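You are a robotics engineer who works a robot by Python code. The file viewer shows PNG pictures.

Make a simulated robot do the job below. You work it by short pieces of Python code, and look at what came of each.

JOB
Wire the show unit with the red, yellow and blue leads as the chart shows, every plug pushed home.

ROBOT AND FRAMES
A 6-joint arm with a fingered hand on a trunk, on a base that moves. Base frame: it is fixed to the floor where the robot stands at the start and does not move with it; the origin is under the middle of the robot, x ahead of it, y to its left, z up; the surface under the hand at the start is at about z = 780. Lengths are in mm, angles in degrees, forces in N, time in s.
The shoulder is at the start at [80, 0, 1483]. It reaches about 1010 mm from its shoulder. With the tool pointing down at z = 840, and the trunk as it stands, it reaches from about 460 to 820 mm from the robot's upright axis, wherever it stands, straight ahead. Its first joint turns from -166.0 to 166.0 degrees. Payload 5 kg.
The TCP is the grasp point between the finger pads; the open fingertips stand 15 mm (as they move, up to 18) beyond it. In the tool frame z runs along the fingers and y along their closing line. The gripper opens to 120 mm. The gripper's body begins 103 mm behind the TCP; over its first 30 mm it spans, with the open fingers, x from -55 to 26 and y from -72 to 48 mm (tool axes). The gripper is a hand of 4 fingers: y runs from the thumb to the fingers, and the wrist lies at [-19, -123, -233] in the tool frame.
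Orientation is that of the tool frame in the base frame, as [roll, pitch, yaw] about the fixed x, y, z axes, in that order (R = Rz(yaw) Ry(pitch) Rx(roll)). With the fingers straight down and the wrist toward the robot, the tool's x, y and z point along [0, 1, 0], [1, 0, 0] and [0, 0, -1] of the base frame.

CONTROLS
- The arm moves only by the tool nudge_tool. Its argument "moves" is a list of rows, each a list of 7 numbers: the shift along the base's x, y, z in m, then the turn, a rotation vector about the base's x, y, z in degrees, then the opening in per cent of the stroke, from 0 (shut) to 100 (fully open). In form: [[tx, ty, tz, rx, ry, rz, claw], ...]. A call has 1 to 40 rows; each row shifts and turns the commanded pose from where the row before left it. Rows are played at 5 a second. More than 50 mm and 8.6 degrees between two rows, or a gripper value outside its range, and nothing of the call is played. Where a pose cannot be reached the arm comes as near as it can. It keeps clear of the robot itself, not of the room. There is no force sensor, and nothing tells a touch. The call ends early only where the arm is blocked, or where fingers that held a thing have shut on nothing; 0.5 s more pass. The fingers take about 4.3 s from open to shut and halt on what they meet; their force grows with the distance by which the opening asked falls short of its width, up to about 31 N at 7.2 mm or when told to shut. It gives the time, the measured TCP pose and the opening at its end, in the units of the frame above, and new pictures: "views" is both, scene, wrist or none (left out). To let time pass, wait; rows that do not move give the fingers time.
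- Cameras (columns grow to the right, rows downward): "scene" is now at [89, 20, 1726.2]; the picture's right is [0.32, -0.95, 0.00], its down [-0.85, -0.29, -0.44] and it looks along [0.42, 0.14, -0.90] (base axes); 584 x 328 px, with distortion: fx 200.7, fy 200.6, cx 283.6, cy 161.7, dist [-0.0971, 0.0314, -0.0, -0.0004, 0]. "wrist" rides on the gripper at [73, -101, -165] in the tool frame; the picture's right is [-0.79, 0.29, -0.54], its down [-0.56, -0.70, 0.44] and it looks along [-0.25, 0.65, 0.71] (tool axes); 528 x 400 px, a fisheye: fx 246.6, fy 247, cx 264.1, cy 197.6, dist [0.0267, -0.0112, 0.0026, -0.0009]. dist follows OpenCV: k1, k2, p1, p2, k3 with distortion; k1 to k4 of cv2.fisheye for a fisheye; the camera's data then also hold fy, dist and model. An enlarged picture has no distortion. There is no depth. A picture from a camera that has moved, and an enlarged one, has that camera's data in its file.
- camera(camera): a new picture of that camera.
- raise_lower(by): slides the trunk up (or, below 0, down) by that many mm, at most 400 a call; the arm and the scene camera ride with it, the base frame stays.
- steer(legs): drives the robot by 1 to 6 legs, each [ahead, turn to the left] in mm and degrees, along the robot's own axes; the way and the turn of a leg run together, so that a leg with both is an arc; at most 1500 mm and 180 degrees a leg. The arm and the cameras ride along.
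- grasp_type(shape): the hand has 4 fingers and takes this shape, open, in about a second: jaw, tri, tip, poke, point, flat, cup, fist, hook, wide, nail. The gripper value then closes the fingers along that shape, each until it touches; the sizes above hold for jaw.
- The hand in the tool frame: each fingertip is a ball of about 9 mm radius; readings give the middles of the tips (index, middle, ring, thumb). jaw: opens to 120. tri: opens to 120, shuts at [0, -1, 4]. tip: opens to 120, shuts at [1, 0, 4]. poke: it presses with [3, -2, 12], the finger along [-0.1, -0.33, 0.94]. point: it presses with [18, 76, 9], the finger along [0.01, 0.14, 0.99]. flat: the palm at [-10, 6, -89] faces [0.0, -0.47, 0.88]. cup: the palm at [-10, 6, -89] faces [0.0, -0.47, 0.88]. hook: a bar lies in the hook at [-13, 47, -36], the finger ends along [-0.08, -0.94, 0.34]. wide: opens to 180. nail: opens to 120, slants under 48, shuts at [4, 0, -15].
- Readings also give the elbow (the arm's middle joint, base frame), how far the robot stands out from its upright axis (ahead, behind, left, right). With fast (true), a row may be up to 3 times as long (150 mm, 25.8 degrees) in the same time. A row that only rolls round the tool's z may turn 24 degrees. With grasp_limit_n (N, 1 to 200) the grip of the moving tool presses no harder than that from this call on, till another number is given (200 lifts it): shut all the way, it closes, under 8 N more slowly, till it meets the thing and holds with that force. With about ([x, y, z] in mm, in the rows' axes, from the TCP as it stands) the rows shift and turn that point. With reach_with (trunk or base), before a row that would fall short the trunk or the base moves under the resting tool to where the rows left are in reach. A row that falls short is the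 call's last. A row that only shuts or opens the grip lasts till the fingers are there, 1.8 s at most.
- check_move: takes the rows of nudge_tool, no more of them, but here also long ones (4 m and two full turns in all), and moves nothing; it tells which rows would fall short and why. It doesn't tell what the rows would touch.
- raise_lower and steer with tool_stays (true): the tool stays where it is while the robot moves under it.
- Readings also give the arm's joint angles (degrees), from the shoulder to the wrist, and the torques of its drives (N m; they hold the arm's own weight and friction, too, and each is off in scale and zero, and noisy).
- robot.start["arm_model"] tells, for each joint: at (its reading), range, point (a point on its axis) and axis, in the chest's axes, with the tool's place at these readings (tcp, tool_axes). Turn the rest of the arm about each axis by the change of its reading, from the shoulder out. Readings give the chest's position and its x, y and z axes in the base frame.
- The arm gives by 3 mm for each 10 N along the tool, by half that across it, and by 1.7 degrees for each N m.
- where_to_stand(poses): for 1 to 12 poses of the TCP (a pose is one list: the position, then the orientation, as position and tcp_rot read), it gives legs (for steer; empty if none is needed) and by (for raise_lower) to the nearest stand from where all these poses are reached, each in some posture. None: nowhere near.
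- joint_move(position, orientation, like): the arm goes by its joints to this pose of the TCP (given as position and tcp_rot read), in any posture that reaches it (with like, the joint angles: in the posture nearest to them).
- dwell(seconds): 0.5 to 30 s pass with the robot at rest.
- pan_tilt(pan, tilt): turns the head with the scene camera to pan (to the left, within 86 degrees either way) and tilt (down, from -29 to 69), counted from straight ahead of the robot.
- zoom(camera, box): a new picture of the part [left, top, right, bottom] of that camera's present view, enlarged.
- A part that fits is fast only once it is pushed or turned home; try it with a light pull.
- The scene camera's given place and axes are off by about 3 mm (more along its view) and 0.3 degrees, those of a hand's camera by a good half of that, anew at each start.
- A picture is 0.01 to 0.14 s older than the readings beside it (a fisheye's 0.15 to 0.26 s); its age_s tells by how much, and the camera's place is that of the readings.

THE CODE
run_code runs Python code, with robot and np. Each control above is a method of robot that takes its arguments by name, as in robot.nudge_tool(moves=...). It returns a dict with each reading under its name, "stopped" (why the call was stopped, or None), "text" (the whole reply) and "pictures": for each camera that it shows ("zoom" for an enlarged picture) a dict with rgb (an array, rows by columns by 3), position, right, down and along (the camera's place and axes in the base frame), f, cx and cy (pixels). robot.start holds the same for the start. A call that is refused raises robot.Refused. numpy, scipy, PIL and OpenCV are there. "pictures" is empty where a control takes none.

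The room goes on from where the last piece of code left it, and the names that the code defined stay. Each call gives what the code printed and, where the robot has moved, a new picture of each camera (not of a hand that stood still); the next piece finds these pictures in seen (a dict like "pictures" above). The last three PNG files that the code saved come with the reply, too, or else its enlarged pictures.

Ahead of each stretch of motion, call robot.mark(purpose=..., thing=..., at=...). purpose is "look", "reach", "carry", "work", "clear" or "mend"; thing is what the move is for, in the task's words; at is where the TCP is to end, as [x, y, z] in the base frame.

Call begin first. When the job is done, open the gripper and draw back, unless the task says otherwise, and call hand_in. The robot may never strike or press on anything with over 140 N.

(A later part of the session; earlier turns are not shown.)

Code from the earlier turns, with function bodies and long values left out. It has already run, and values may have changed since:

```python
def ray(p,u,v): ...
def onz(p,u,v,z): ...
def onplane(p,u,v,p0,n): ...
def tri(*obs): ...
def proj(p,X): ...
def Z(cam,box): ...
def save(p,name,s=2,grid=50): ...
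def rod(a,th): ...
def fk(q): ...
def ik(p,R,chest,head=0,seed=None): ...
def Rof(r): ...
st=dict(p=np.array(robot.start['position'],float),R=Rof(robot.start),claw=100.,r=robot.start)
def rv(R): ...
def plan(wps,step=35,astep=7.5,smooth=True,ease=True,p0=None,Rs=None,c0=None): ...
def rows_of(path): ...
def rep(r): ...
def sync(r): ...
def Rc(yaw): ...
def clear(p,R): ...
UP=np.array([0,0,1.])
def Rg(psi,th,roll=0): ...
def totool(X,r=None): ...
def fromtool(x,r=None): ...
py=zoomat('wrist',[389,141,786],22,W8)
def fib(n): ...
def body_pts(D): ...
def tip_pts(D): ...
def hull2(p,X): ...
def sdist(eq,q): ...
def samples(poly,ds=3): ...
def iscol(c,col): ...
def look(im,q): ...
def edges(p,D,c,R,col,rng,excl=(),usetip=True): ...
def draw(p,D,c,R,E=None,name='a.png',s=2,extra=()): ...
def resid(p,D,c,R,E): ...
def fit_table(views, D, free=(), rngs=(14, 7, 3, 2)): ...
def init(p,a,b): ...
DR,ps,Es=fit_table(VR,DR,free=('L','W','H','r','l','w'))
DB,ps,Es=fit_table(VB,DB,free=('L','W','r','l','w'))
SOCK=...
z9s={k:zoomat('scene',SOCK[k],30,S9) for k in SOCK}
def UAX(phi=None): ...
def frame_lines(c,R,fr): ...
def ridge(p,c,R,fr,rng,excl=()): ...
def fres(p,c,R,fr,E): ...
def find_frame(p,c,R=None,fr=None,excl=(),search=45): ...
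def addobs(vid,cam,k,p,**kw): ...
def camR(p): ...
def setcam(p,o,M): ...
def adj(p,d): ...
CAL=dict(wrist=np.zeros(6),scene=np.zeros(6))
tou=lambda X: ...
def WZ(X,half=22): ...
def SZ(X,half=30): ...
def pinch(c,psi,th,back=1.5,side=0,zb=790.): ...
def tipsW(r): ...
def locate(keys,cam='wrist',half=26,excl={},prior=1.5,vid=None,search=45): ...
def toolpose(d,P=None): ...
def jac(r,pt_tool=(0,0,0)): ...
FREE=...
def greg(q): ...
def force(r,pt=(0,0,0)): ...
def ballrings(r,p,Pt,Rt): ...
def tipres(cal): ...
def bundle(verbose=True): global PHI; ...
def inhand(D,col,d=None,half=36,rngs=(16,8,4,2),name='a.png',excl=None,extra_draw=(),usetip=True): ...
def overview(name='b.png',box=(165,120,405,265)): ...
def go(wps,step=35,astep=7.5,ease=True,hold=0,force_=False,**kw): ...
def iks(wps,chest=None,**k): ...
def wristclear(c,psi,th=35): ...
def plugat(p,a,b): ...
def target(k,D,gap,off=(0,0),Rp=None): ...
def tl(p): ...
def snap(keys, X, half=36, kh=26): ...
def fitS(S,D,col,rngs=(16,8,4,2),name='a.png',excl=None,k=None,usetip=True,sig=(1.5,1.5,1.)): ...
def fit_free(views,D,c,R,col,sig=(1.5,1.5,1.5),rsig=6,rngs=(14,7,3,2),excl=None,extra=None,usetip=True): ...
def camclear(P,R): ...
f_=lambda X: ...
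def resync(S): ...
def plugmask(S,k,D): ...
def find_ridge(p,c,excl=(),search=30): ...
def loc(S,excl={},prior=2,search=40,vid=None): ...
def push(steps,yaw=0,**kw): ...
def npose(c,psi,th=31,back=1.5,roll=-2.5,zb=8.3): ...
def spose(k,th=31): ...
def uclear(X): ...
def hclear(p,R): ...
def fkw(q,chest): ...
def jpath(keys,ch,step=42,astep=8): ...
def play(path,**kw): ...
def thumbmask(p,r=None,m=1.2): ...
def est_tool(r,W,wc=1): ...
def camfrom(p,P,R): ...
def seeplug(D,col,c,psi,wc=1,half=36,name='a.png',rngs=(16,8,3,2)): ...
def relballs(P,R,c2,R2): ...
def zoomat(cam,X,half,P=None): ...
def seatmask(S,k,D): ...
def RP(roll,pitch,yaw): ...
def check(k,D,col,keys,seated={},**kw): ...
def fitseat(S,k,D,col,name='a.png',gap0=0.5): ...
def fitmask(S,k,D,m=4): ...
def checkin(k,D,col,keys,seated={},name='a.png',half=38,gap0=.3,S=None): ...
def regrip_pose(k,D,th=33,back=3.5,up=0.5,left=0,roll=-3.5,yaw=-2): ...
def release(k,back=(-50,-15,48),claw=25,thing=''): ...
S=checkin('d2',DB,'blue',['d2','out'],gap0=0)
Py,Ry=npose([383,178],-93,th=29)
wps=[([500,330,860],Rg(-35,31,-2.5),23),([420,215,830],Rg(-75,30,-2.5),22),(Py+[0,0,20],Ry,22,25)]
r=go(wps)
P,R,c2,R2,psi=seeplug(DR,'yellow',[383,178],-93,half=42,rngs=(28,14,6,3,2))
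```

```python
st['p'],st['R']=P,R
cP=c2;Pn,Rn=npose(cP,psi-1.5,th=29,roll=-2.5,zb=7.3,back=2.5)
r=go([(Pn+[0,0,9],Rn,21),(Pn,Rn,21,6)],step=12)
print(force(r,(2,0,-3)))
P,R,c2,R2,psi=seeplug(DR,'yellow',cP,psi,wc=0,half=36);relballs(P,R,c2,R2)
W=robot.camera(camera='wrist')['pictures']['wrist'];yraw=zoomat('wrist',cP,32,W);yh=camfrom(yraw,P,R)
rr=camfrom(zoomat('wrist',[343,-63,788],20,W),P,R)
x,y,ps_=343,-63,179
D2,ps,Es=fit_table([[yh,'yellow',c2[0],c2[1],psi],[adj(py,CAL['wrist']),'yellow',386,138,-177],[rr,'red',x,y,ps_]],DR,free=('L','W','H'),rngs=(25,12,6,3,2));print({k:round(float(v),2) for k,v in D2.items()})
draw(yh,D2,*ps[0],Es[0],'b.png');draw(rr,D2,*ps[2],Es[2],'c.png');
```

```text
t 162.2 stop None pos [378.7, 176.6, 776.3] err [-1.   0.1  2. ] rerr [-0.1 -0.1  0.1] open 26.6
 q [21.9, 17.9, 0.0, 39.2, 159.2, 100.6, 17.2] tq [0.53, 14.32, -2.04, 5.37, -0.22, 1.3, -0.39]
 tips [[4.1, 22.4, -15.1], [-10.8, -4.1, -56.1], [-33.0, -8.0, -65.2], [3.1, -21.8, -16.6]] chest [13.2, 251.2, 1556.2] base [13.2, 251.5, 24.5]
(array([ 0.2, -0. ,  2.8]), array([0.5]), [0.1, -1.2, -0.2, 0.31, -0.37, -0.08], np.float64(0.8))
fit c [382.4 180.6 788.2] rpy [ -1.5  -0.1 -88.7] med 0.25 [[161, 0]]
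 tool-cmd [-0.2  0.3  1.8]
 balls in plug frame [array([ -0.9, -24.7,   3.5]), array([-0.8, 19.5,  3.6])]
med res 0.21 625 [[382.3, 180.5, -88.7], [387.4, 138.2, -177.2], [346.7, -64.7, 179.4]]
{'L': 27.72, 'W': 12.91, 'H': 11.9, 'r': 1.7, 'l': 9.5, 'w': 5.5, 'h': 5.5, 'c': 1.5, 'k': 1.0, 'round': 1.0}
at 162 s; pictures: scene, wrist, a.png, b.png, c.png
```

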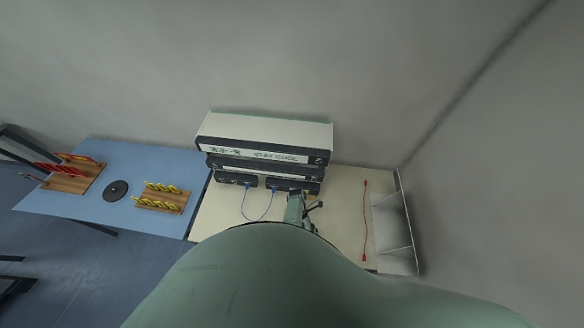

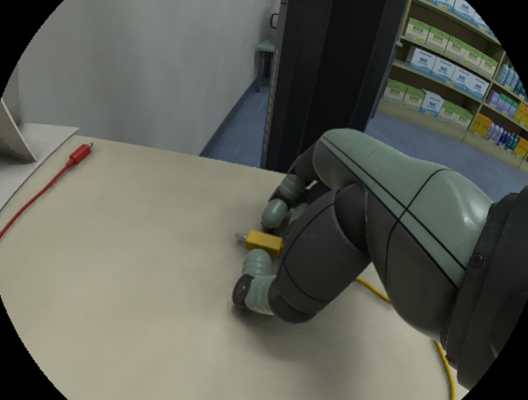

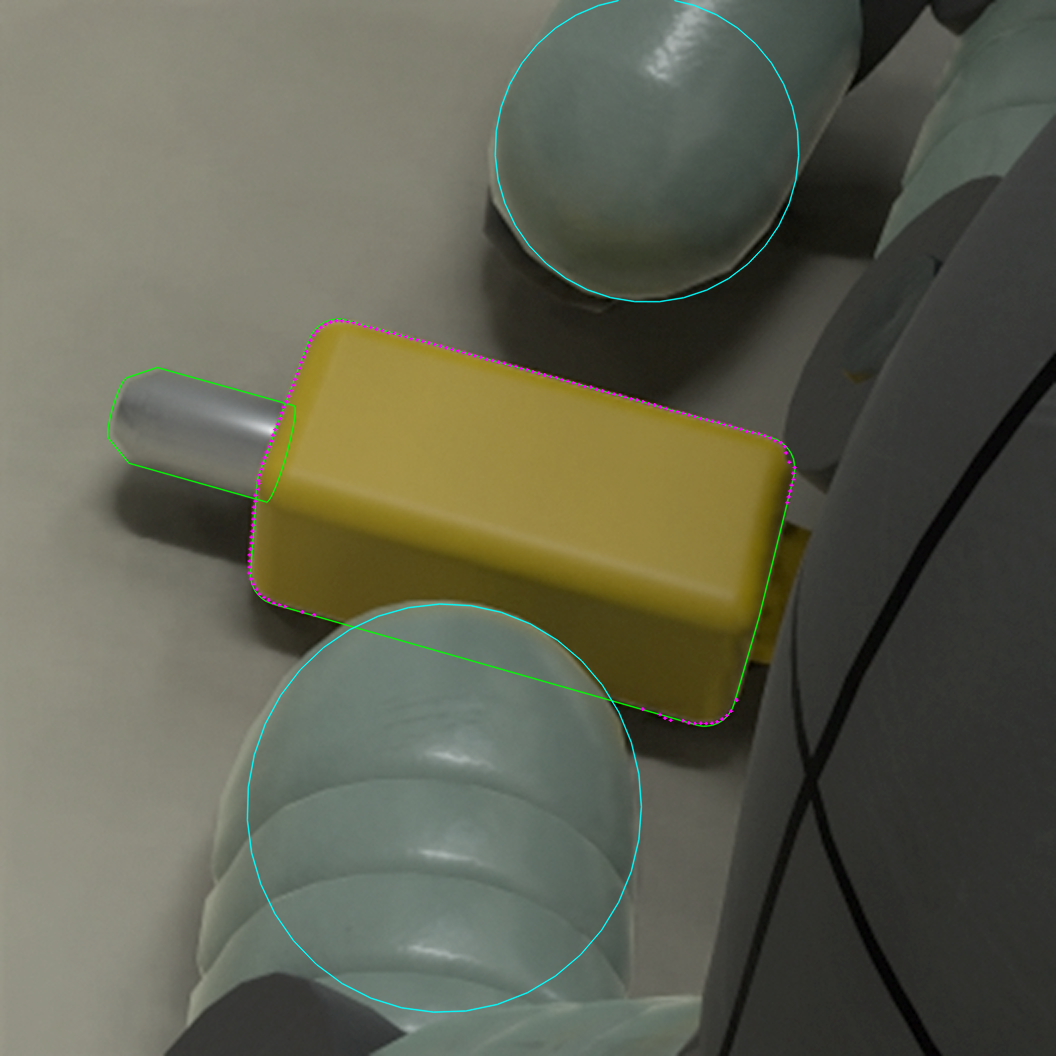

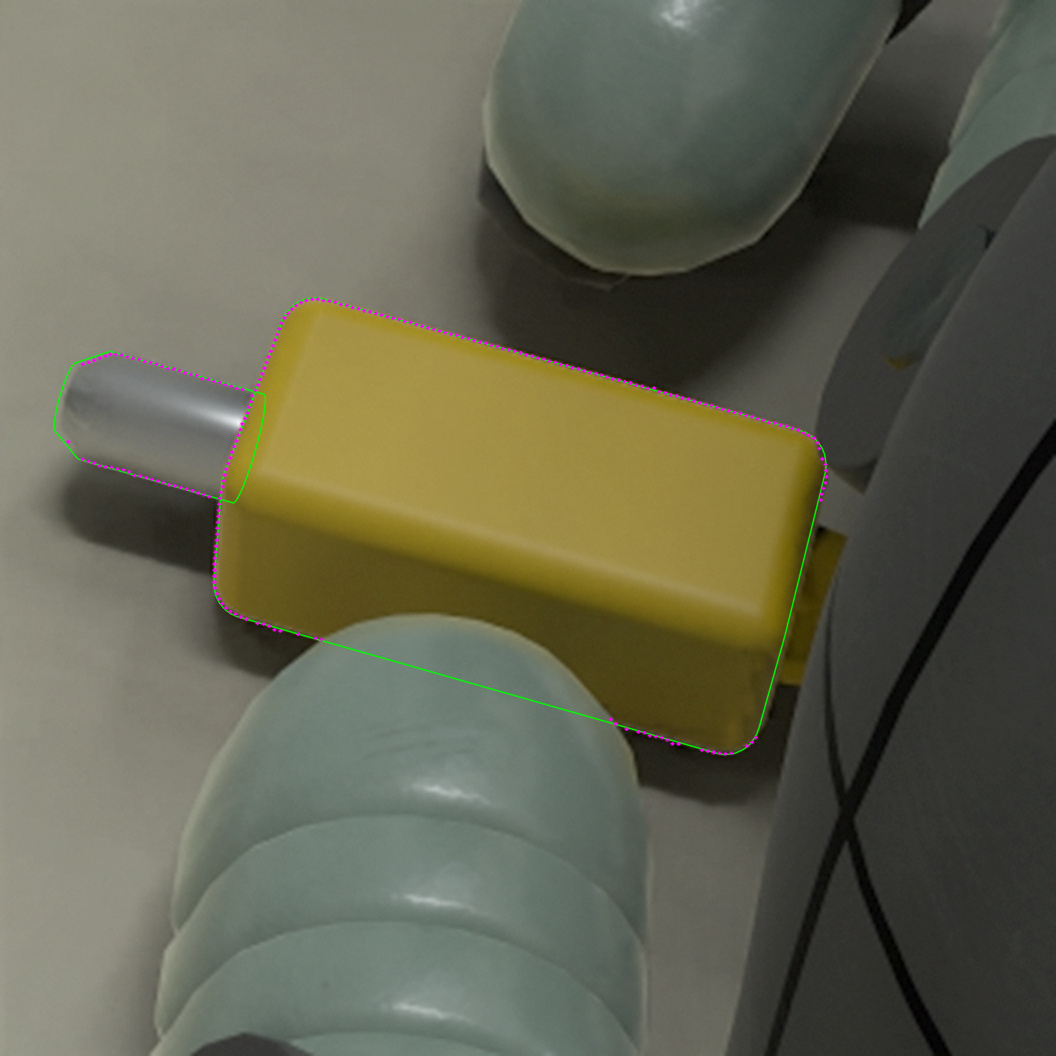

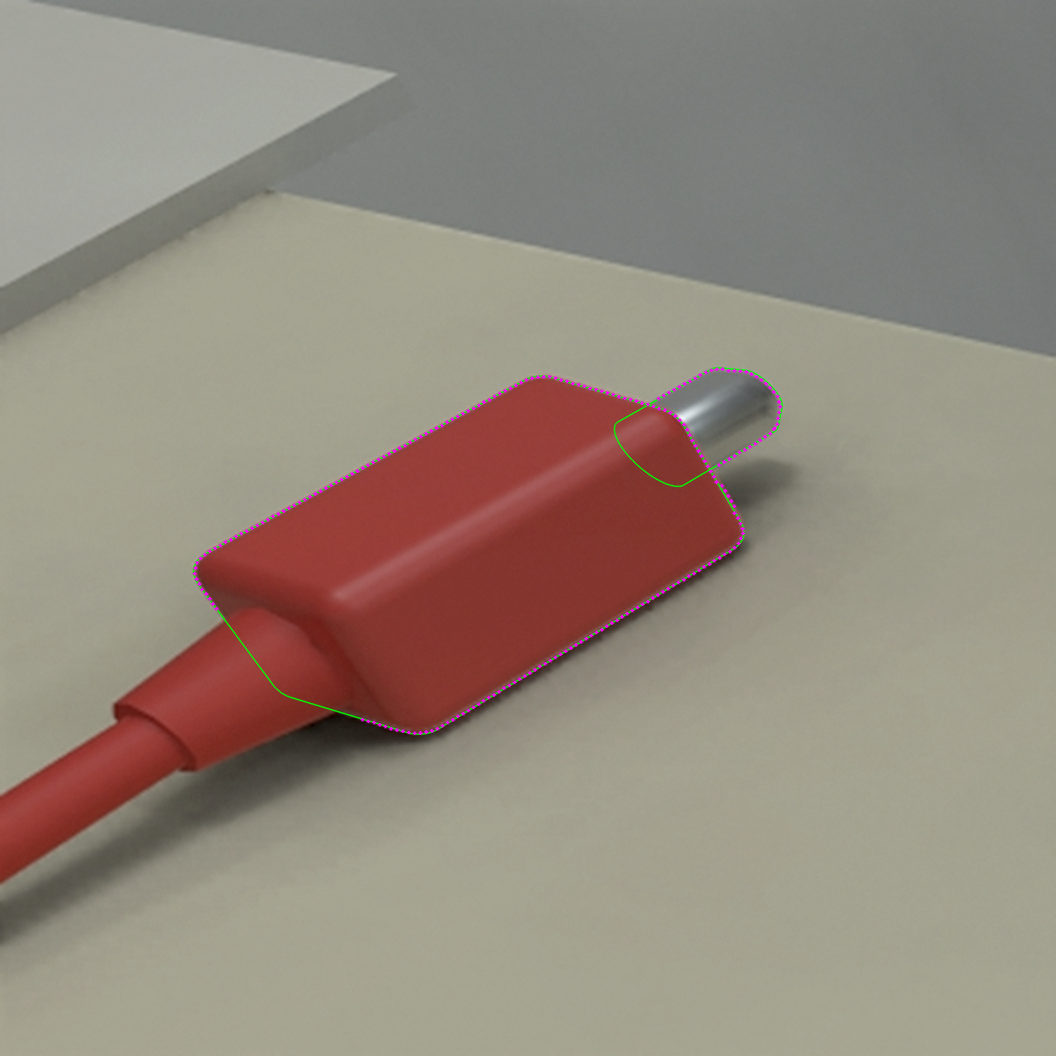

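```python
DR.update(L=27.75,W=12.95,H=11.95,l=9.3)
def closeon(dplug=(0,0,0),psi=0,lim=6):
    d=rod(UP,psi)@np.array(dplug,float)
    r=robot.nudge_tool(moves=[[*map(float,d/1000),0,0,0,float(st['claw'])],[0,0,0,0,0,0,0]],grasp_limit_n=lim);st['claw']=0;st['p']=st['p']+d;rep(r);print(force(r,(2,0,-3)));return r
r=closeon((-1.5,.6,-1),psi)
P,R,c2,R2,psi=seeplug(DR,'yellow',c2,psi,wc=0,half=36);relballs(P,R,c2,R2)
```

```text
t 164.1 stop None pos [379.9, 177.7, 775.9] err [-0.3 -0.3  2.6] rerr [-0.1 -0.2  0.1] open 8.9
 q [21.7, 18.3, 0.0, 38.5, 159.3, 100.2, 17.5] tq [0.23, 13.95, -1.85, 4.75, 0.03, 1.32, -0.37]
 tips [[4.9, 11.1, -14.8], [-11.2, -4.0, -63.2], [-32.5, -8.1, -71.9], [4.2, -17.1, -18.1]] chest [13.3, 251.0, 1556.1] base [13.2, 251.5, 24.5]
(array([ 0.9, -0.5,  3.3]), array([1.1]), [-0.2, -1.7, -0.79, 0.56, -0.35, -0.06], np.float64(0.8))
fit c [384.8 180.6 788.1] rpy [ -0.2   0.6 -85.2] med 0.26 [[118, 0]]
 tool-cmd [ 0.2 -0.   1.8]
 balls in plug frame [array([ -1.6, -14.6,   2.7]), array([-1.1, 13.7,  4.2])]
at 164 s; pictures: scene, wrist, a.png
```

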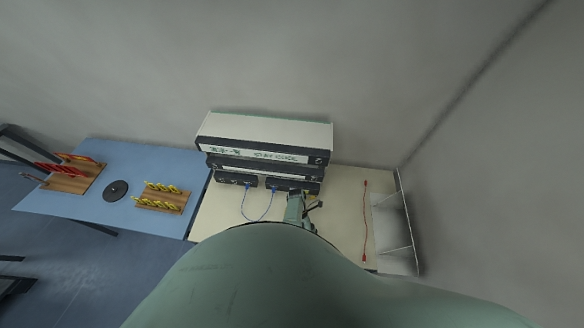

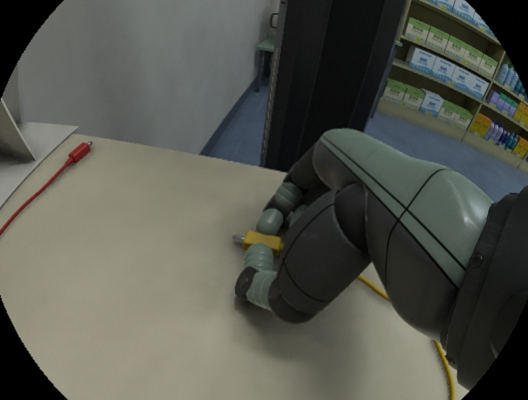

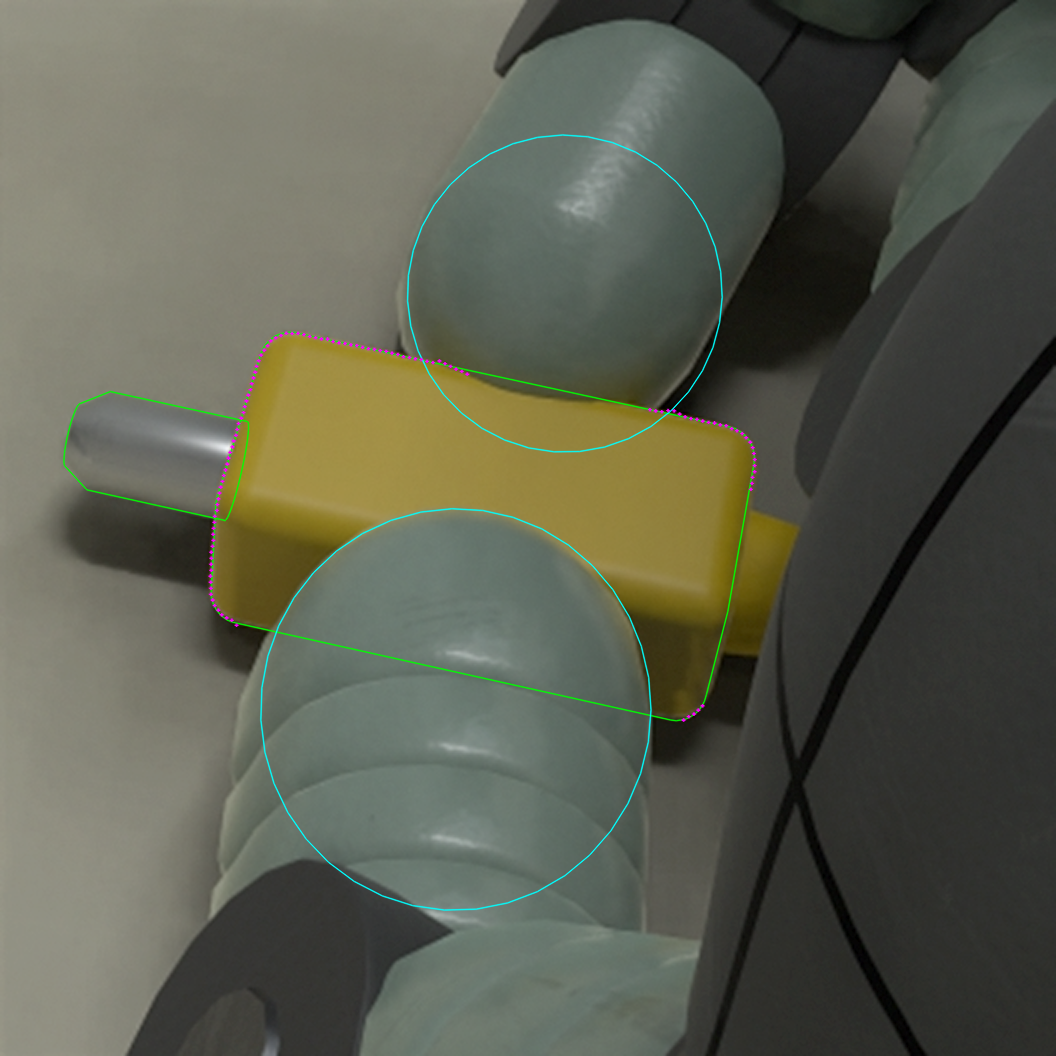

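```python
G=dict(c=R.T@(c2-P),R=R.T@R2,up=3);print(G['c'])
pS=adj(z9s['out'],CAL['scene']);save(pS,'a.png')
RpO=RP(-37,0,0)
P1,R1=target('out',DR,14,Rp=RpO);P0,_=target('out',DR,45,(-25,25),Rp=RpO);Ph,_=target('out',DR,-9.3,Rp=RpO)
print(Ph+R1@[77,-109,-174.],camclear(Ph,R1))
up=[(st['p']+[0,0,18],Rn,None,8),([400,168,850],Rg(-68,35,-3)),([450,115,1000],Rg(-25,50,-8)),([500,40,1150],Rg(-5,62,-15)),([508,18,1195],Rg(0,62,-18))]
down=[([530,70,1140],Rg(0,55,-25)),([560,150,1050],Rg(0,42,-34)),(P0,R1),(P1,R1,None,18)]
iks(up+down,step=36);print([hclear(p,R_) for p,R_,c in plan(up+down,step=36)]);print(robot.check_move(moves=rows_of(plan(up+down,step=36)))['text'])
```

```text
[  4.   -3.7 -12.8]
[ 591.1  431.1 1030.1] 18.96594194801856
[[ 380.  178.  776.   22.   18.   39.  159.  101.   17.    0.]
 [ 380.  178.  782.   22.   17.   42.  159.  103.   17.    0.]
 [ 380.  178.  789.   22.   16.   46.  159.  105.   16.    0.]
 [ 385.  176.  805.   20.   13.   53.  155.  107.   12.    0.]
 [ 391.  173.  823.   17.    9.   60.  150.  109.    7.    0.]
 [ 397.  169.  841.   15.    6.   67.  145.  110.    1.    0.]
 [ 404.  164.  862.   13.    3.   73.  139.  110.   -5.    0.]
 [ 412.  155.  886.   12.   -1.   80.  134.  108.  -11.    0.]
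 [ 420.  147.  909.   11.   -4.   87.  129.  105.  -16.    0.]
 [ 428.  139.  933.   11.   -8.   93.  124.  101.  -22.    0.]
 [ 436.  130.  957.   12.  -11.   98.  120.   96.  -27.    0.]
 [ 443.  122.  980.   13.  -15.  103.  117.   89.  -32.    0.]
 [ 452.  113. 1005.   16.  -18.  108.  115.   81.  -37.    0.]
 [ 462.   97. 1035.   21.  -20.  113.  114.   73.  -42.    0.]
 [ 472.   82. 1065.   27.  -21.  117.  115.   64.  -47.    0.]
 [ 482.   67. 1096.   33.  -22.  120.  118.   54.  -54.    0.]
 [ 492.   52. 1126.   40.  -22.  123.  124.   44.  -63.    0.]
 [ 501.   37. 1157.   47.  -21.  126.  135.   37.  -76.    0.]
 [ 507.   21. 1188.   53.  -19.  129.  151.   34.  -94.    0.]
 [ 516.   36. 1176.   48.  -19.  127.  140.   35.  -87.    0.]
 [ 526.   60. 1151.   40.  -19.  123.  125.   40.  -76.    0.]
 [ 535.   83. 1126.   32.  -18.  119.  114.   46.  -68.    0.]
 [ 543.  106. 1100.   25.  -16.  113.  107.   54.  -64.    0.]
 [ 552.  128. 1074.   19.  -13.  107.  103.   62.  -62.    0.]
 [ 560.  151. 1048.   13.  -10.  100.  100.   69.  -60.    0.]
 [ 560.  171. 1019.    9.   -6.   92.   98.   77.  -57.    0.]
 [ 561.  190.  989.    5.   -2.   82.   97.   83.  -54.    0.]
 [ 568.  204.  972.    3.    2.   75.   97.   86.  -51.    0.]
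 [ 579.  215.  963.    2.    4.   71.   97.   87.  -49.    0.]
 [ 586.  222.  956.    1.    6.   67.   97.   87.  -47.    0.]
 [ 590.  225.  953.    1.    7.   65.   97.   87.  -46.    0.]]
[(49, -17), (49, -11), (49, -3), (57, 12), (70, 30), (85, 48), (102, 69), (115, 92), (124, 116), (134, 139), (146, 162), (160, 184), (162, 208), (159, 238), (157, 268), (157, 297), (159, 325), (163, 353), (175, 384), (156, 373), (132, 347), (110, 321), (90, 295), (72, 268), (58, 241), (55, 211), (53, 181), (45, 164), (33, 154), (25, 148), (21, 144)]
would fall short: row 13, 14, 15, 16, 17, 18, 19, 25, 26, 27, 28, 29, 30, 31 (row 13: the arm would meet the robot's body; short by 12.0 mm and 3.0 degrees; another posture of the arm reaches the last pose; with reach_with the robot looks for a place from which the rows are in reach)
fingertips at the last pose, as now bent (base frame): [[585.0, 227.0, 972.0], [547.0, 260.0, 986.0], [523.0, 261.0, 980.0], [584.0, 250.0, 956.0]]
at 164 s; pictures: scene, wrist, a.png
```

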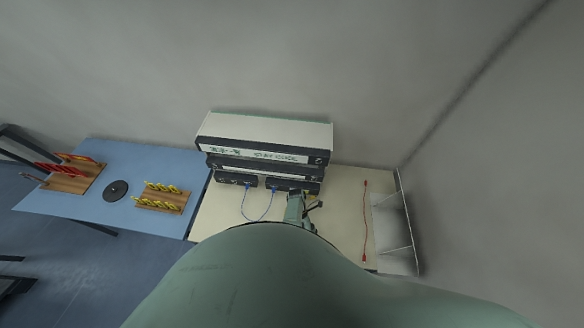

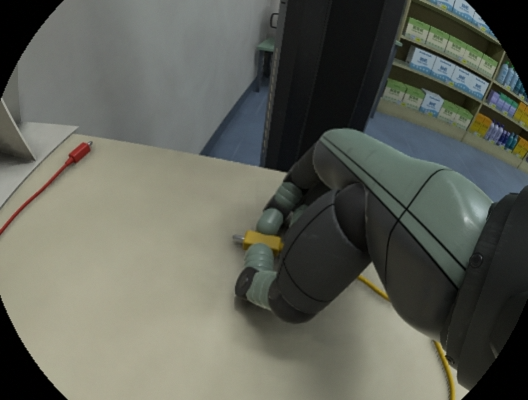

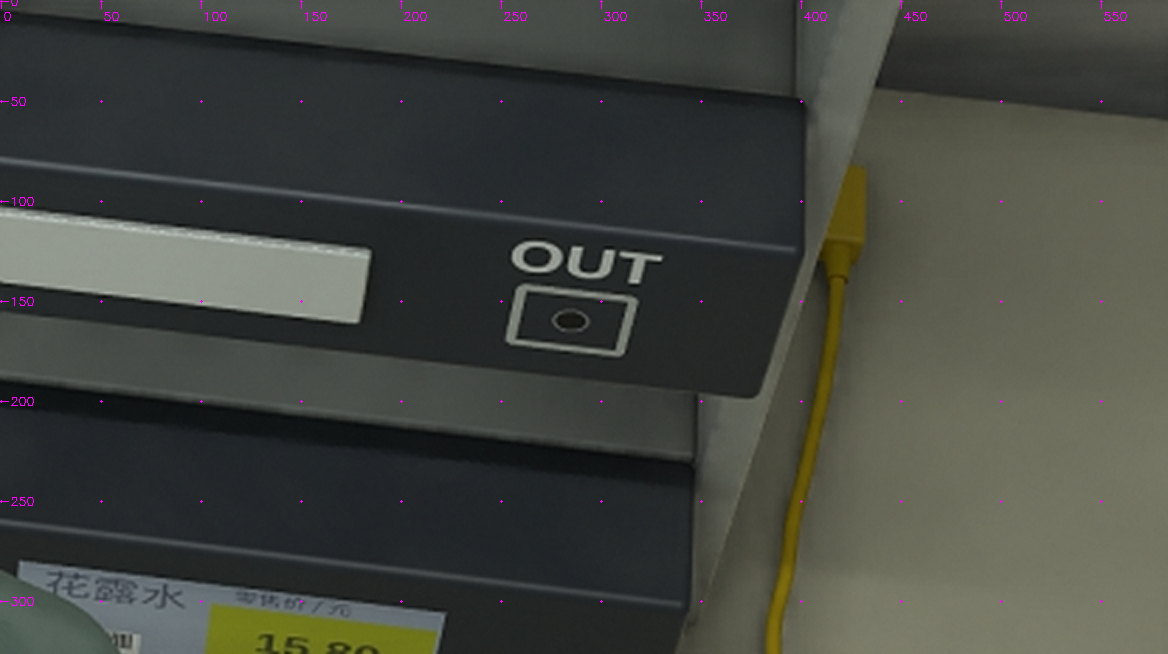

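```python
RpO=RP(0,-1,1)
P1,R1=target('out',DR,14,Rp=RpO);P0,_=target('out',DR,45,(-25,25),Rp=RpO)
up=[(st['p']+[0,0,18],Rn,None,8),([402,168,850],Rg(-70,36,-3)),([450,100,1000],Rg(-52,52,-5)),([482,5,1140],Rg(-48,62,-5)),([490,-25,1195],Rg(-48,62,-5))]
down=[([515,40,1140],Rg(-38,55,-5)),([555,140,1050],Rg(-18,40,-4)),(P0,R1),(P1,R1,None,18)]
iks(up+down,step=36);print([hclear(p,R_) for p,R_,c in plan(up+down,step=36)]);ck=robot.check_move(moves=rows_of(plan(up+down,step=36)))['text'];print(ck)
if ck.startswith('every'):
    robot.mark(purpose='carry',thing='yellow lead, first plug, to the light bar OUT socket',at=P1.tolist())
    r=go(up,step=28,astep=6,grasp_limit_n=15)
    ov=overview('b.png',(250,130,420,260));S=snap([],st['p']+st['R']@G['c'],38)
    S['d']=CAL['wrist'];S['Pt'],S['Rt']=toolpose(S['d'],S['W']);save(S['plug'],'a.png')
```

```text
[[ 380.  178.  776.   22.   18.   39.  159.  101.   17.    0.]
 [ 380.  178.  782.   22.   17.   42.  159.  102.   17.    0.]
 [ 380.  178.  789.   22.   16.   45.  159.  105.   16.    0.]
 [ 385.  176.  806.   20.   13.   52.  155.  107.   12.    0.]
 [ 393.  172.  825.   17.   10.   59.  150.  109.    8.    0.]
 [ 400.  169.  844.   15.    7.   65.  144.  110.    3.    0.]
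 [ 409.  159.  871.   14.    4.   72.  139.  111.   -3.    0.]
 [ 418.  145.  902.   14.    2.   78.  133.  112.   -8.    0.]
 [ 428.  131.  932.   14.    0.   84.  127.  111.  -13.    0.]
 [ 438.  117.  963.   15.   -2.   89.  122.  109.  -18.    0.]
 [ 448.  103.  993.   16.   -3.   94.  117.  106.  -22.    0.]
 [ 455.   85. 1022.   18.   -4.   98.  115.  103.  -26.    0.]
 [ 462.   65. 1051.   21.   -4.  102.  112.  101.  -30.    0.]
 [ 468.   46. 1079.   24.   -4.  106.  111.   98.  -34.    0.]
 [ 475.   27. 1108.   26.   -4.  109.  110.   95.  -38.    0.]
 [ 481.    7. 1136.   29.   -3.  112.  109.   92.  -41.    0.]
 [ 486.  -10. 1167.   32.   -1.  115.  110.   91.  -46.    0.]
 [ 491.  -23. 1194.   34.    1.  117.  111.   90.  -52.    0.]
 [ 501.    2. 1172.   31.   -1.  117.  113.   91.  -52.    0.]
 [ 510.   28. 1150.   28.   -2.  116.  115.   91.  -52.    0.]
 [ 520.   53. 1128.   26.   -2.  115.  117.   90.  -53.    0.]
 [ 530.   78. 1105.   23.   -3.  114.  120.   90.  -55.    0.]
 [ 540.  103. 1083.   21.   -3.  112.  123.   89.  -57.    0.]
 [ 550.  128. 1061.   20.   -3.  110.  126.   88.  -60.    0.]
 [ 556.  152. 1036.   18.   -3.  108.  129.   86.  -62.    0.]
 [ 558.  174. 1009.   17.   -4.  107.  132.   83.  -65.    0.]
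 [ 560.  197.  982.   16.   -5.  104.  135.   80.  -68.    0.]
 [ 568.  211.  966.   15.   -4.  101.  135.   78.  -68.    0.]
 [ 579.  221.  957.   14.   -2.   98.  135.   78.  -66.    0.]
 [ 586.  228.  950.   13.   -1.   95.  134.   78.  -64.    0.]
 [ 590.  232.  947.   12.   -0.   94.  134.   78.  -64.    0.]]
[(49, -17), (49, -11), (49, -4), (56, 13), (67, 32), (80, 51), (90, 77), (97, 108), (104, 138), (106, 168), (110, 198), (115, 227), (124, 255), (131, 282), (137, 308), (144, 335), (154, 365), (166, 392), (153, 373), (126, 354), (104, 333), (86, 310), (72, 288), (64, 266), (55, 242), (54, 215), (52, 189), (45, 174), (33, 164), (25, 158), (21, 154)]
every row is in reach
fingertips at the last pose, as now bent (base frame): [[586.0, 222.0, 963.0], [548.0, 238.0, 996.0], [524.0, 242.0, 992.0], [584.0, 250.0, 964.0]]
t 169.2 stop None pos [489.5, -25.2, 1195.1] err [-0.5 -0.2  0.1] rerr [-0.   0.4  0.1] open 6.6
 q [34.6, 0.8, 0.0, 117.5, 111.2, 90.2, -52.0] tq [0.18, 11.51, -1.9, 8.86, -1.7, -0.78, -0.3]
 tips [[4.9, 11.7, -13.2], [-11.1, -2.0, -70.2], [-32.8, -3.3, -77.6], [3.9, -16.9, -16.5]] chest [13.6, 251.0, 1556.1] base [13.2, 251.5, 24.5]
at 170 s; pictures: scene, wrist, b.png, a.png
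```

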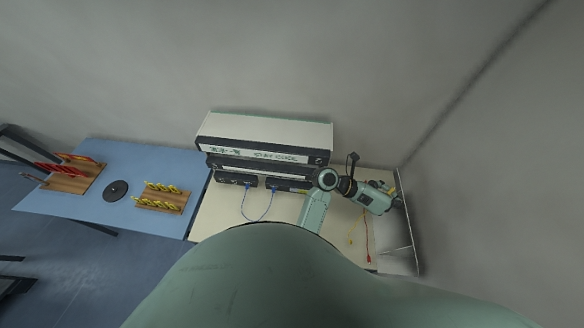

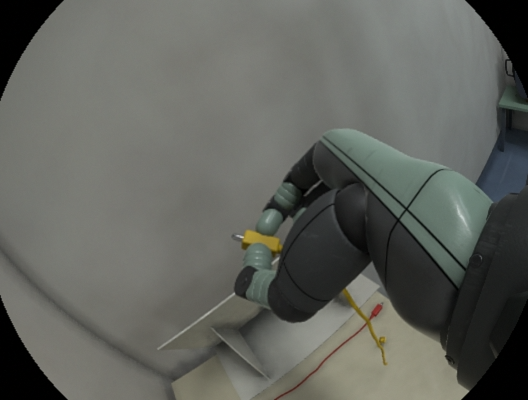

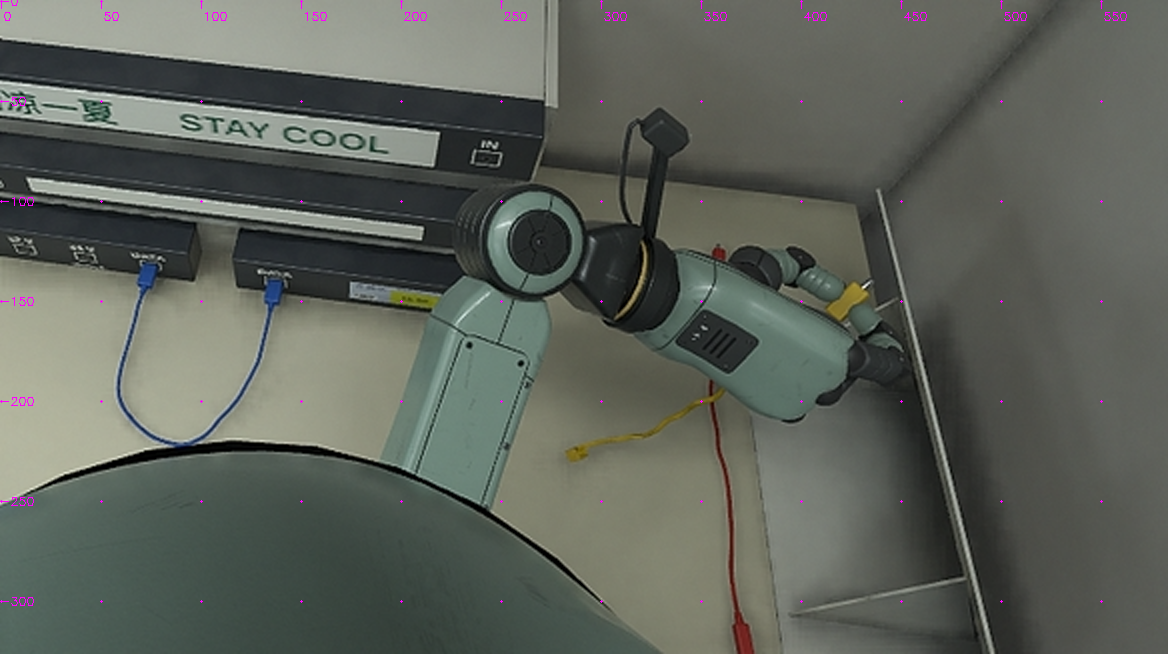

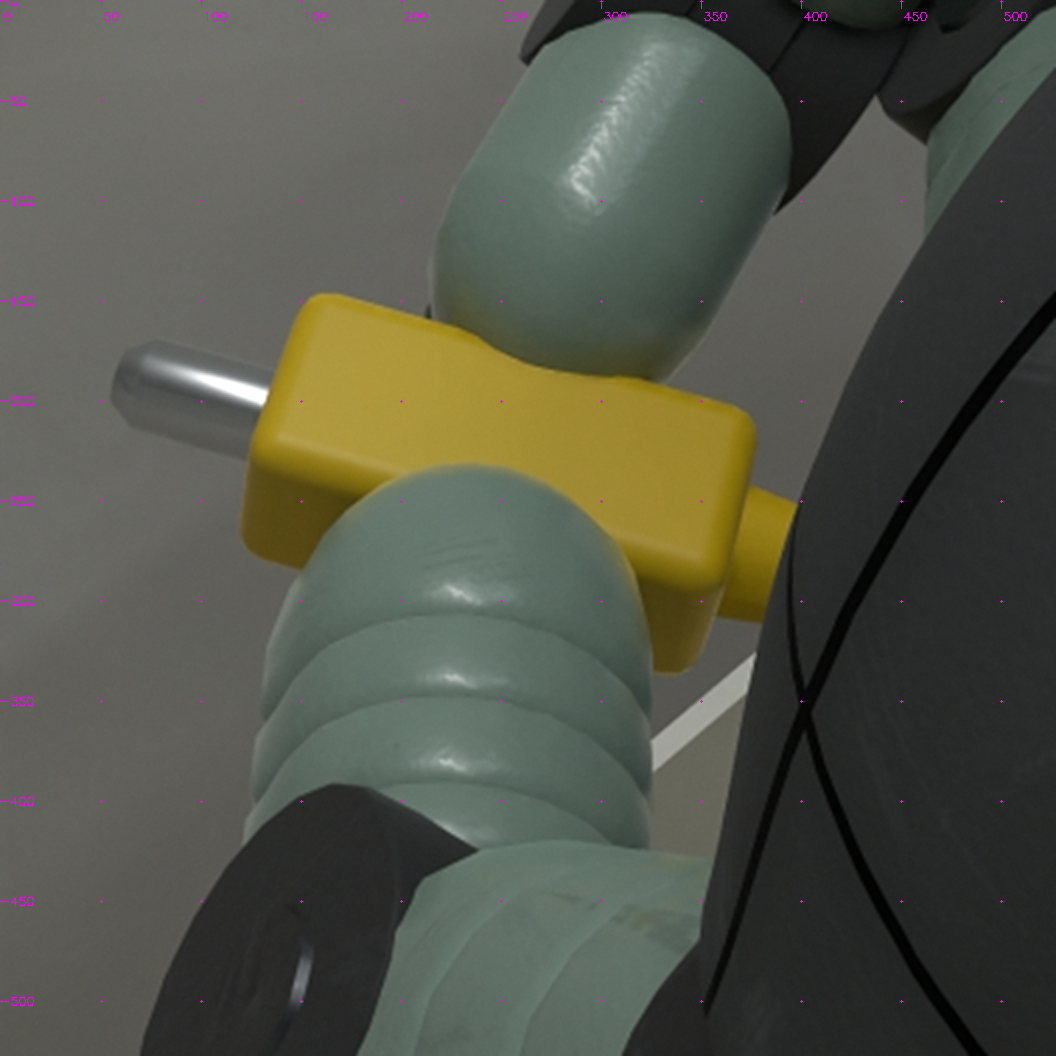

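```python
W=robot.camera(camera='wrist')['pictures']['wrist'];a=adj(Z('wrist',[350,300,420,380]),CAL['wrist']);b=adj(Z('scene',[325,220,385,260]),CAL['scene'])
save(a,'a.png');save(b,'b.png');fitS(S,DR,'yellow',name='c.png',excl=[[thumbmask(S['plug'])]],usetip=False);relballs(S['Pt'],S['Rt'],S['c'],S['R'])
print(tri((adj(seen['wrist'],CAL['wrist']),382,340),(ov,287,227)))
```

```text
fit c [ 486.8  -14.3 1204.3] rpy [ -9.4 -33.7 -41.4] med 0.21 [[120, 0]]
 in tool [  4.5  -3.9 -12. ] change [ 0.8  0.1 -0.5] [-3.7 -1.7 -3.1] | tool-cmd [-0.9  1.3  0.1] [-0.1  0.2  0.1]
 balls in plug frame [array([ -0.8, -15.6,   0.9]), array([-2., 13.,  4.])]
(array([424.3,  80.5, 991.3]), array([41.7, 41.7]))
at 172 s; pictures: a.png, b.png, c.png
```

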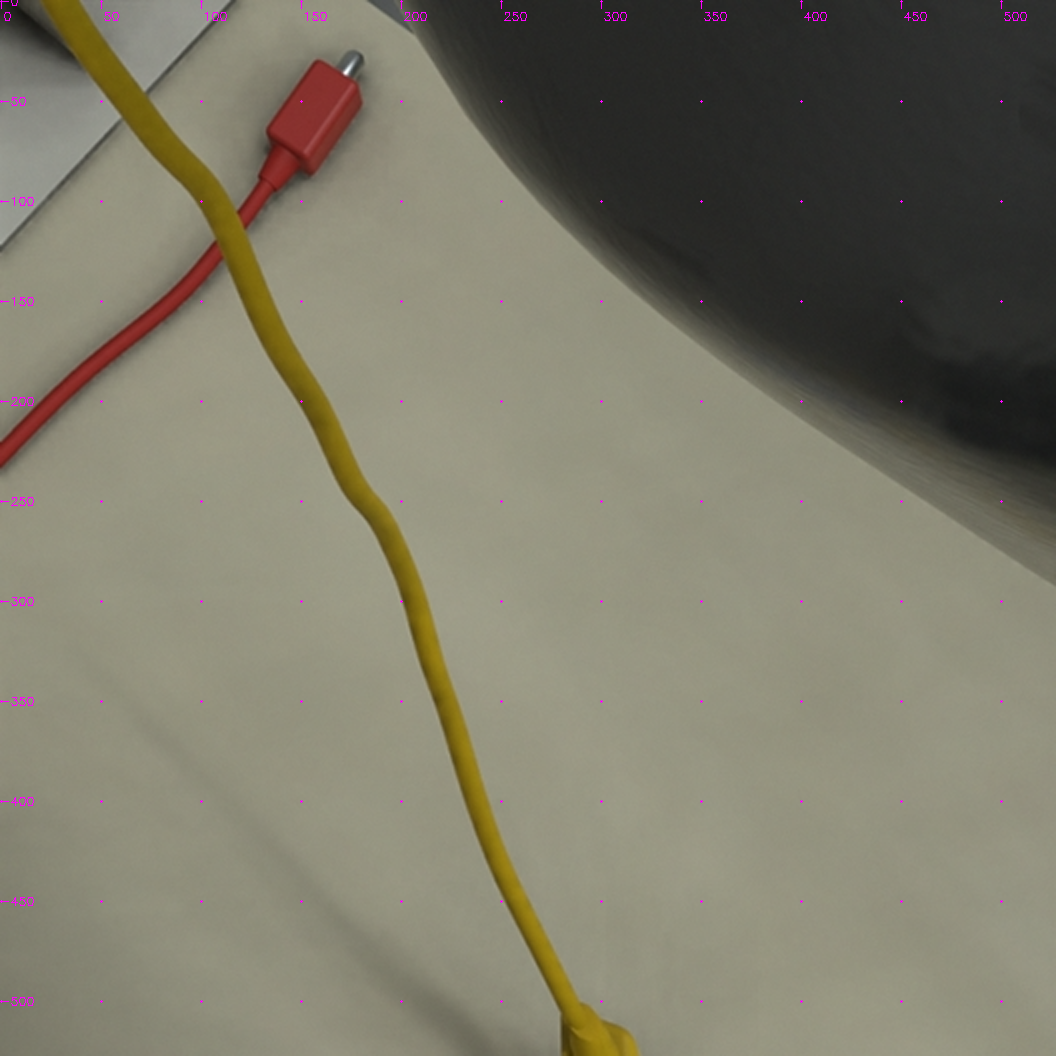

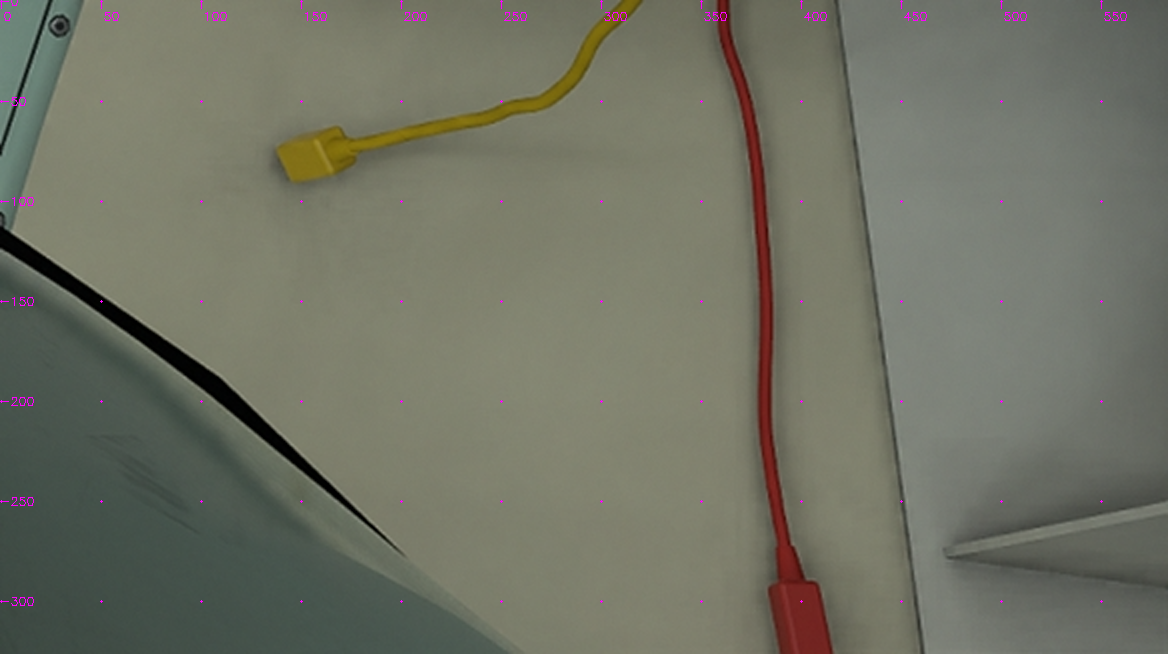

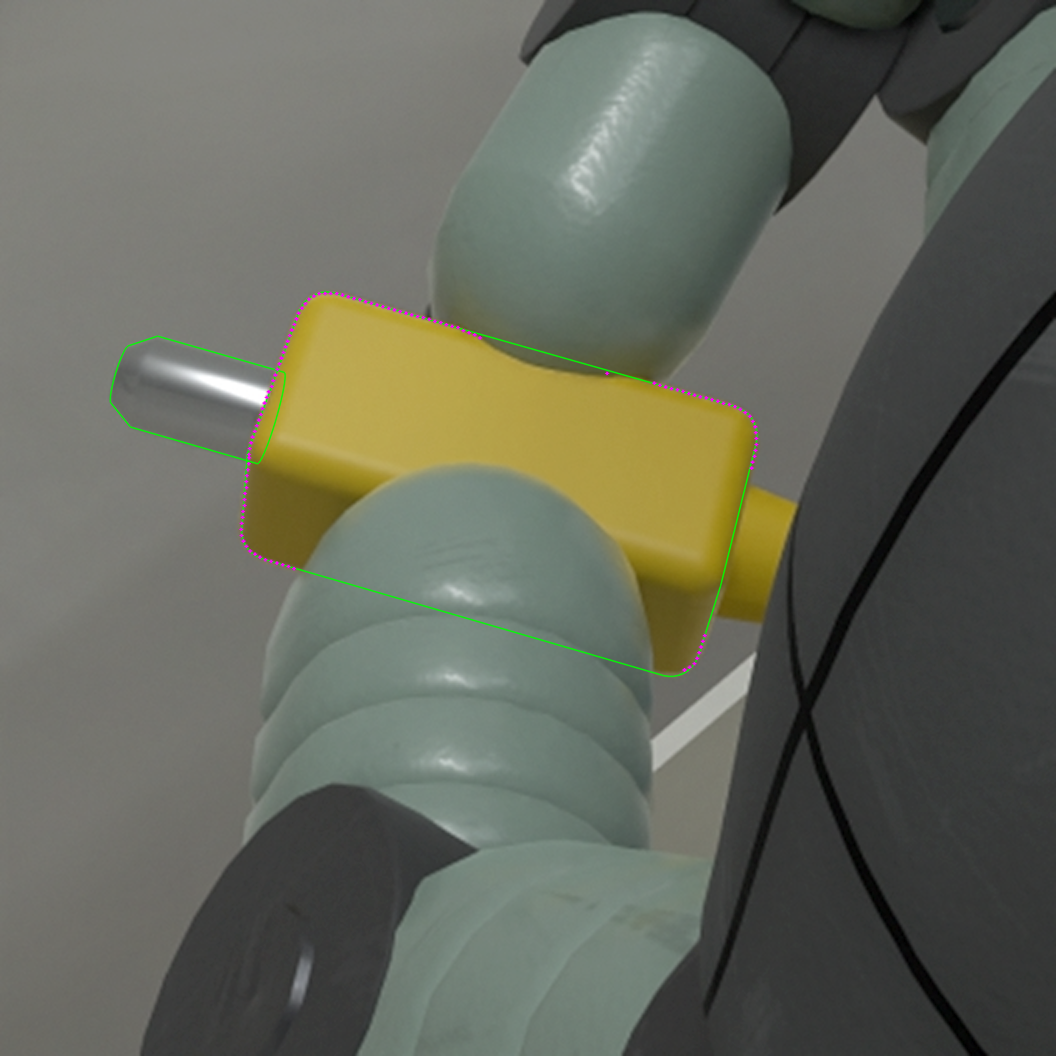

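```python
import inspect
RpO=RP(0,-1,1); P1,R1=target('out',DR,14,Rp=RpO); P0,_=target('out',DR,45,(-25,25),Rp=RpO)
Ph,Rh=target('out',DR,-9.3,Rp=RpO)
print(P0,P1,Ph,camclear(Ph,Rh))
robot.mark(purpose='carry',thing='yellow lead plug to light bar OUT',at=P1.tolist())
down=[([515,40,1140],Rg(-38,55,-5)),([555,140,1050],Rg(-18,40,-4)),(P0,R1),(P1,R1,None,18)]
r=go(down)
FREE.append((r['joint angles'],r['joint torques']))
S=snap(['out'],SOCK['out']-UAX()[:,0]*24,44,kh=24); loc(S); fitS(S,DR,'yellow',k='out',excl=[[thumbmask(S['plug'])]],usetip=False)
```

```text
[559.9 205.6 972.3] [589.  232.7 947.3] [612.2 234.4 947.3] 25.381801341044742
t 175.2 stop None pos [587.6, 233.8, 947.4] err [-1.4  1.1  0.1] rerr [-0.   0.2  0.2] open 6.4
 q [15.4, -1.2, 0.0, 97.1, 140.2, 76.0, -70.7] tq [0.73, 12.47, -1.8, 9.58, -1.22, -0.63, -0.34]
 tips [[4.9, 11.7, -13.2], [-11.1, -2.0, -70.2], [-32.8, -3.3, -77.6], [3.2, -16.1, -16.7]] chest [13.4, 251.1, 1556.1] base [13.2, 251.5, 24.5]
loc dp [-1.  -2.3 -0.1] dr [-0.02, 0.12, -0.03] rms 0.18 [[56, 28, 54, 26]]
fit c [583.6 235.  960.3] rpy [-1.3 -0.7  6.4] med 0.25 [[104, 0]]
 in tool [  4.5  -3.9 -12.3] change [-0.1  0.1  0.2] [-1.3  0.1  1.2] | tool-cmd [-3.3 -1.   0. ] [-0.   0.2  0.1]
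 TIP (in,left,up) [-17.39, -0.4, 0.12] face [-26.68, -0.77, 0.01] roll,pitch,yaw [-1.3 -0.7  2.3]
at 175 s; pictures: scene, wrist, a.png
```

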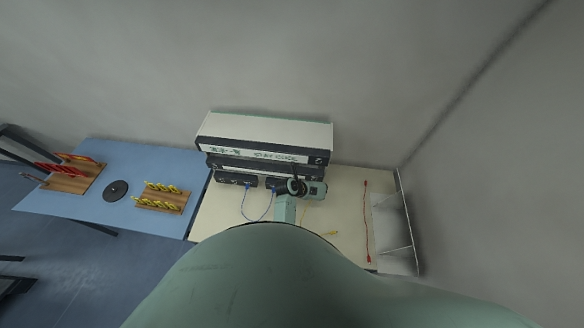

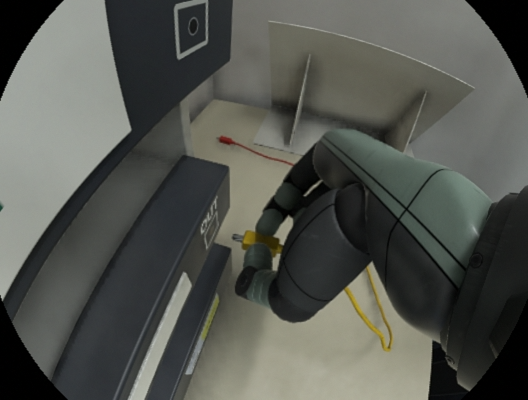

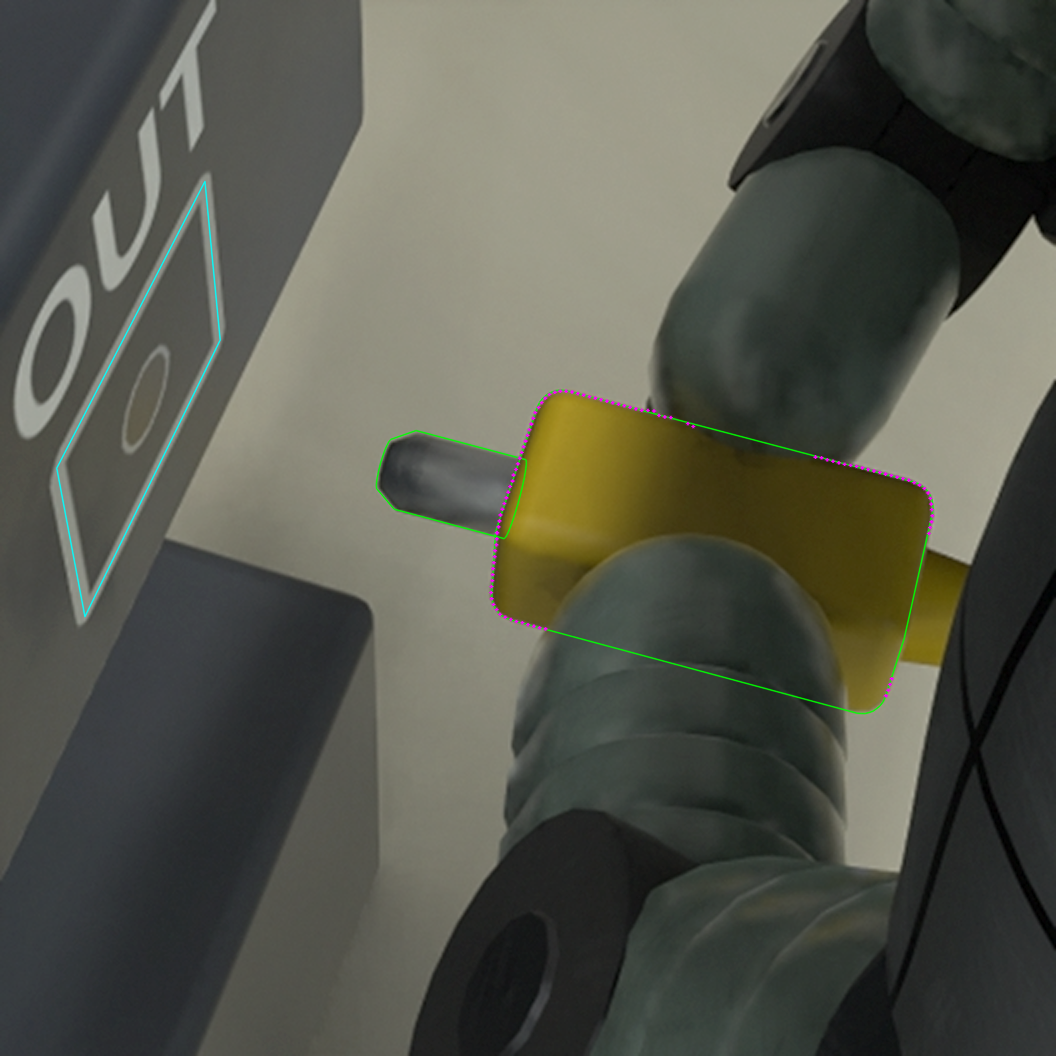

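```python
resync(S)
RpO=RP(0,-.3,.3)
Ph,Rh=target('out',DR,-9.3,Rp=RpO);print(camclear(Ph,Rh))
P2,R2_=target('out',DR,2,Rp=RpO)
robot.mark(purpose='work',thing='yellow plug into light bar OUT',at=Ph.tolist())
r=go([(P2,R2_)],step=8)
FREE.append((r['joint angles'],r['joint torques']))
S=check('out',DR,'yellow',['out'],usetip=False)
```

```text
20.144476189017617
t 176.0 stop None pos [601.8, 235.5, 948.1] err [1.1 1.4 0.8] rerr [ 0.3 -0.2  0. ] open 6.4
 q [15.4, 1.7, 0.0, 94.6, 141.1, 78.1, -69.3] tq [0.42, 13.12, -1.4, 9.81, -1.17, -0.42, -0.22]
 tips [[4.9, 11.7, -13.2], [-11.1, -2.0, -70.2], [-32.8, -3.3, -77.6], [3.2, -16.1, -16.7]] chest [13.7, 251.1, 1556.1] base [13.2, 251.5, 24.5]
loc dp [-1.3 -1.9 -1.4] dr [-0.32, -0.03, 0.28] rms 0.26 [[57, 26, 23, 23]]
fit c [599.2 237.2 960.2] rpy [-0.3 -0.3  4.1] med 0.23 [[118, 0]]
 in tool [  4.5  -4.  -12.3] change [0.  0.  0.1] [ 0.   0.1 -0.4] | tool-cmd [ 0.3 -0.2 -0.2] [-0.3 -0.1  0.1]
 TIP (in,left,up) [-1.68, -0.27, -0.18] face [-10.98, -0.26, -0.22] roll,pitch,yaw [-0.3 -0.3 -0.1]
 camclear 31.5
at 176 s; pictures: scene, wrist, a.png
```

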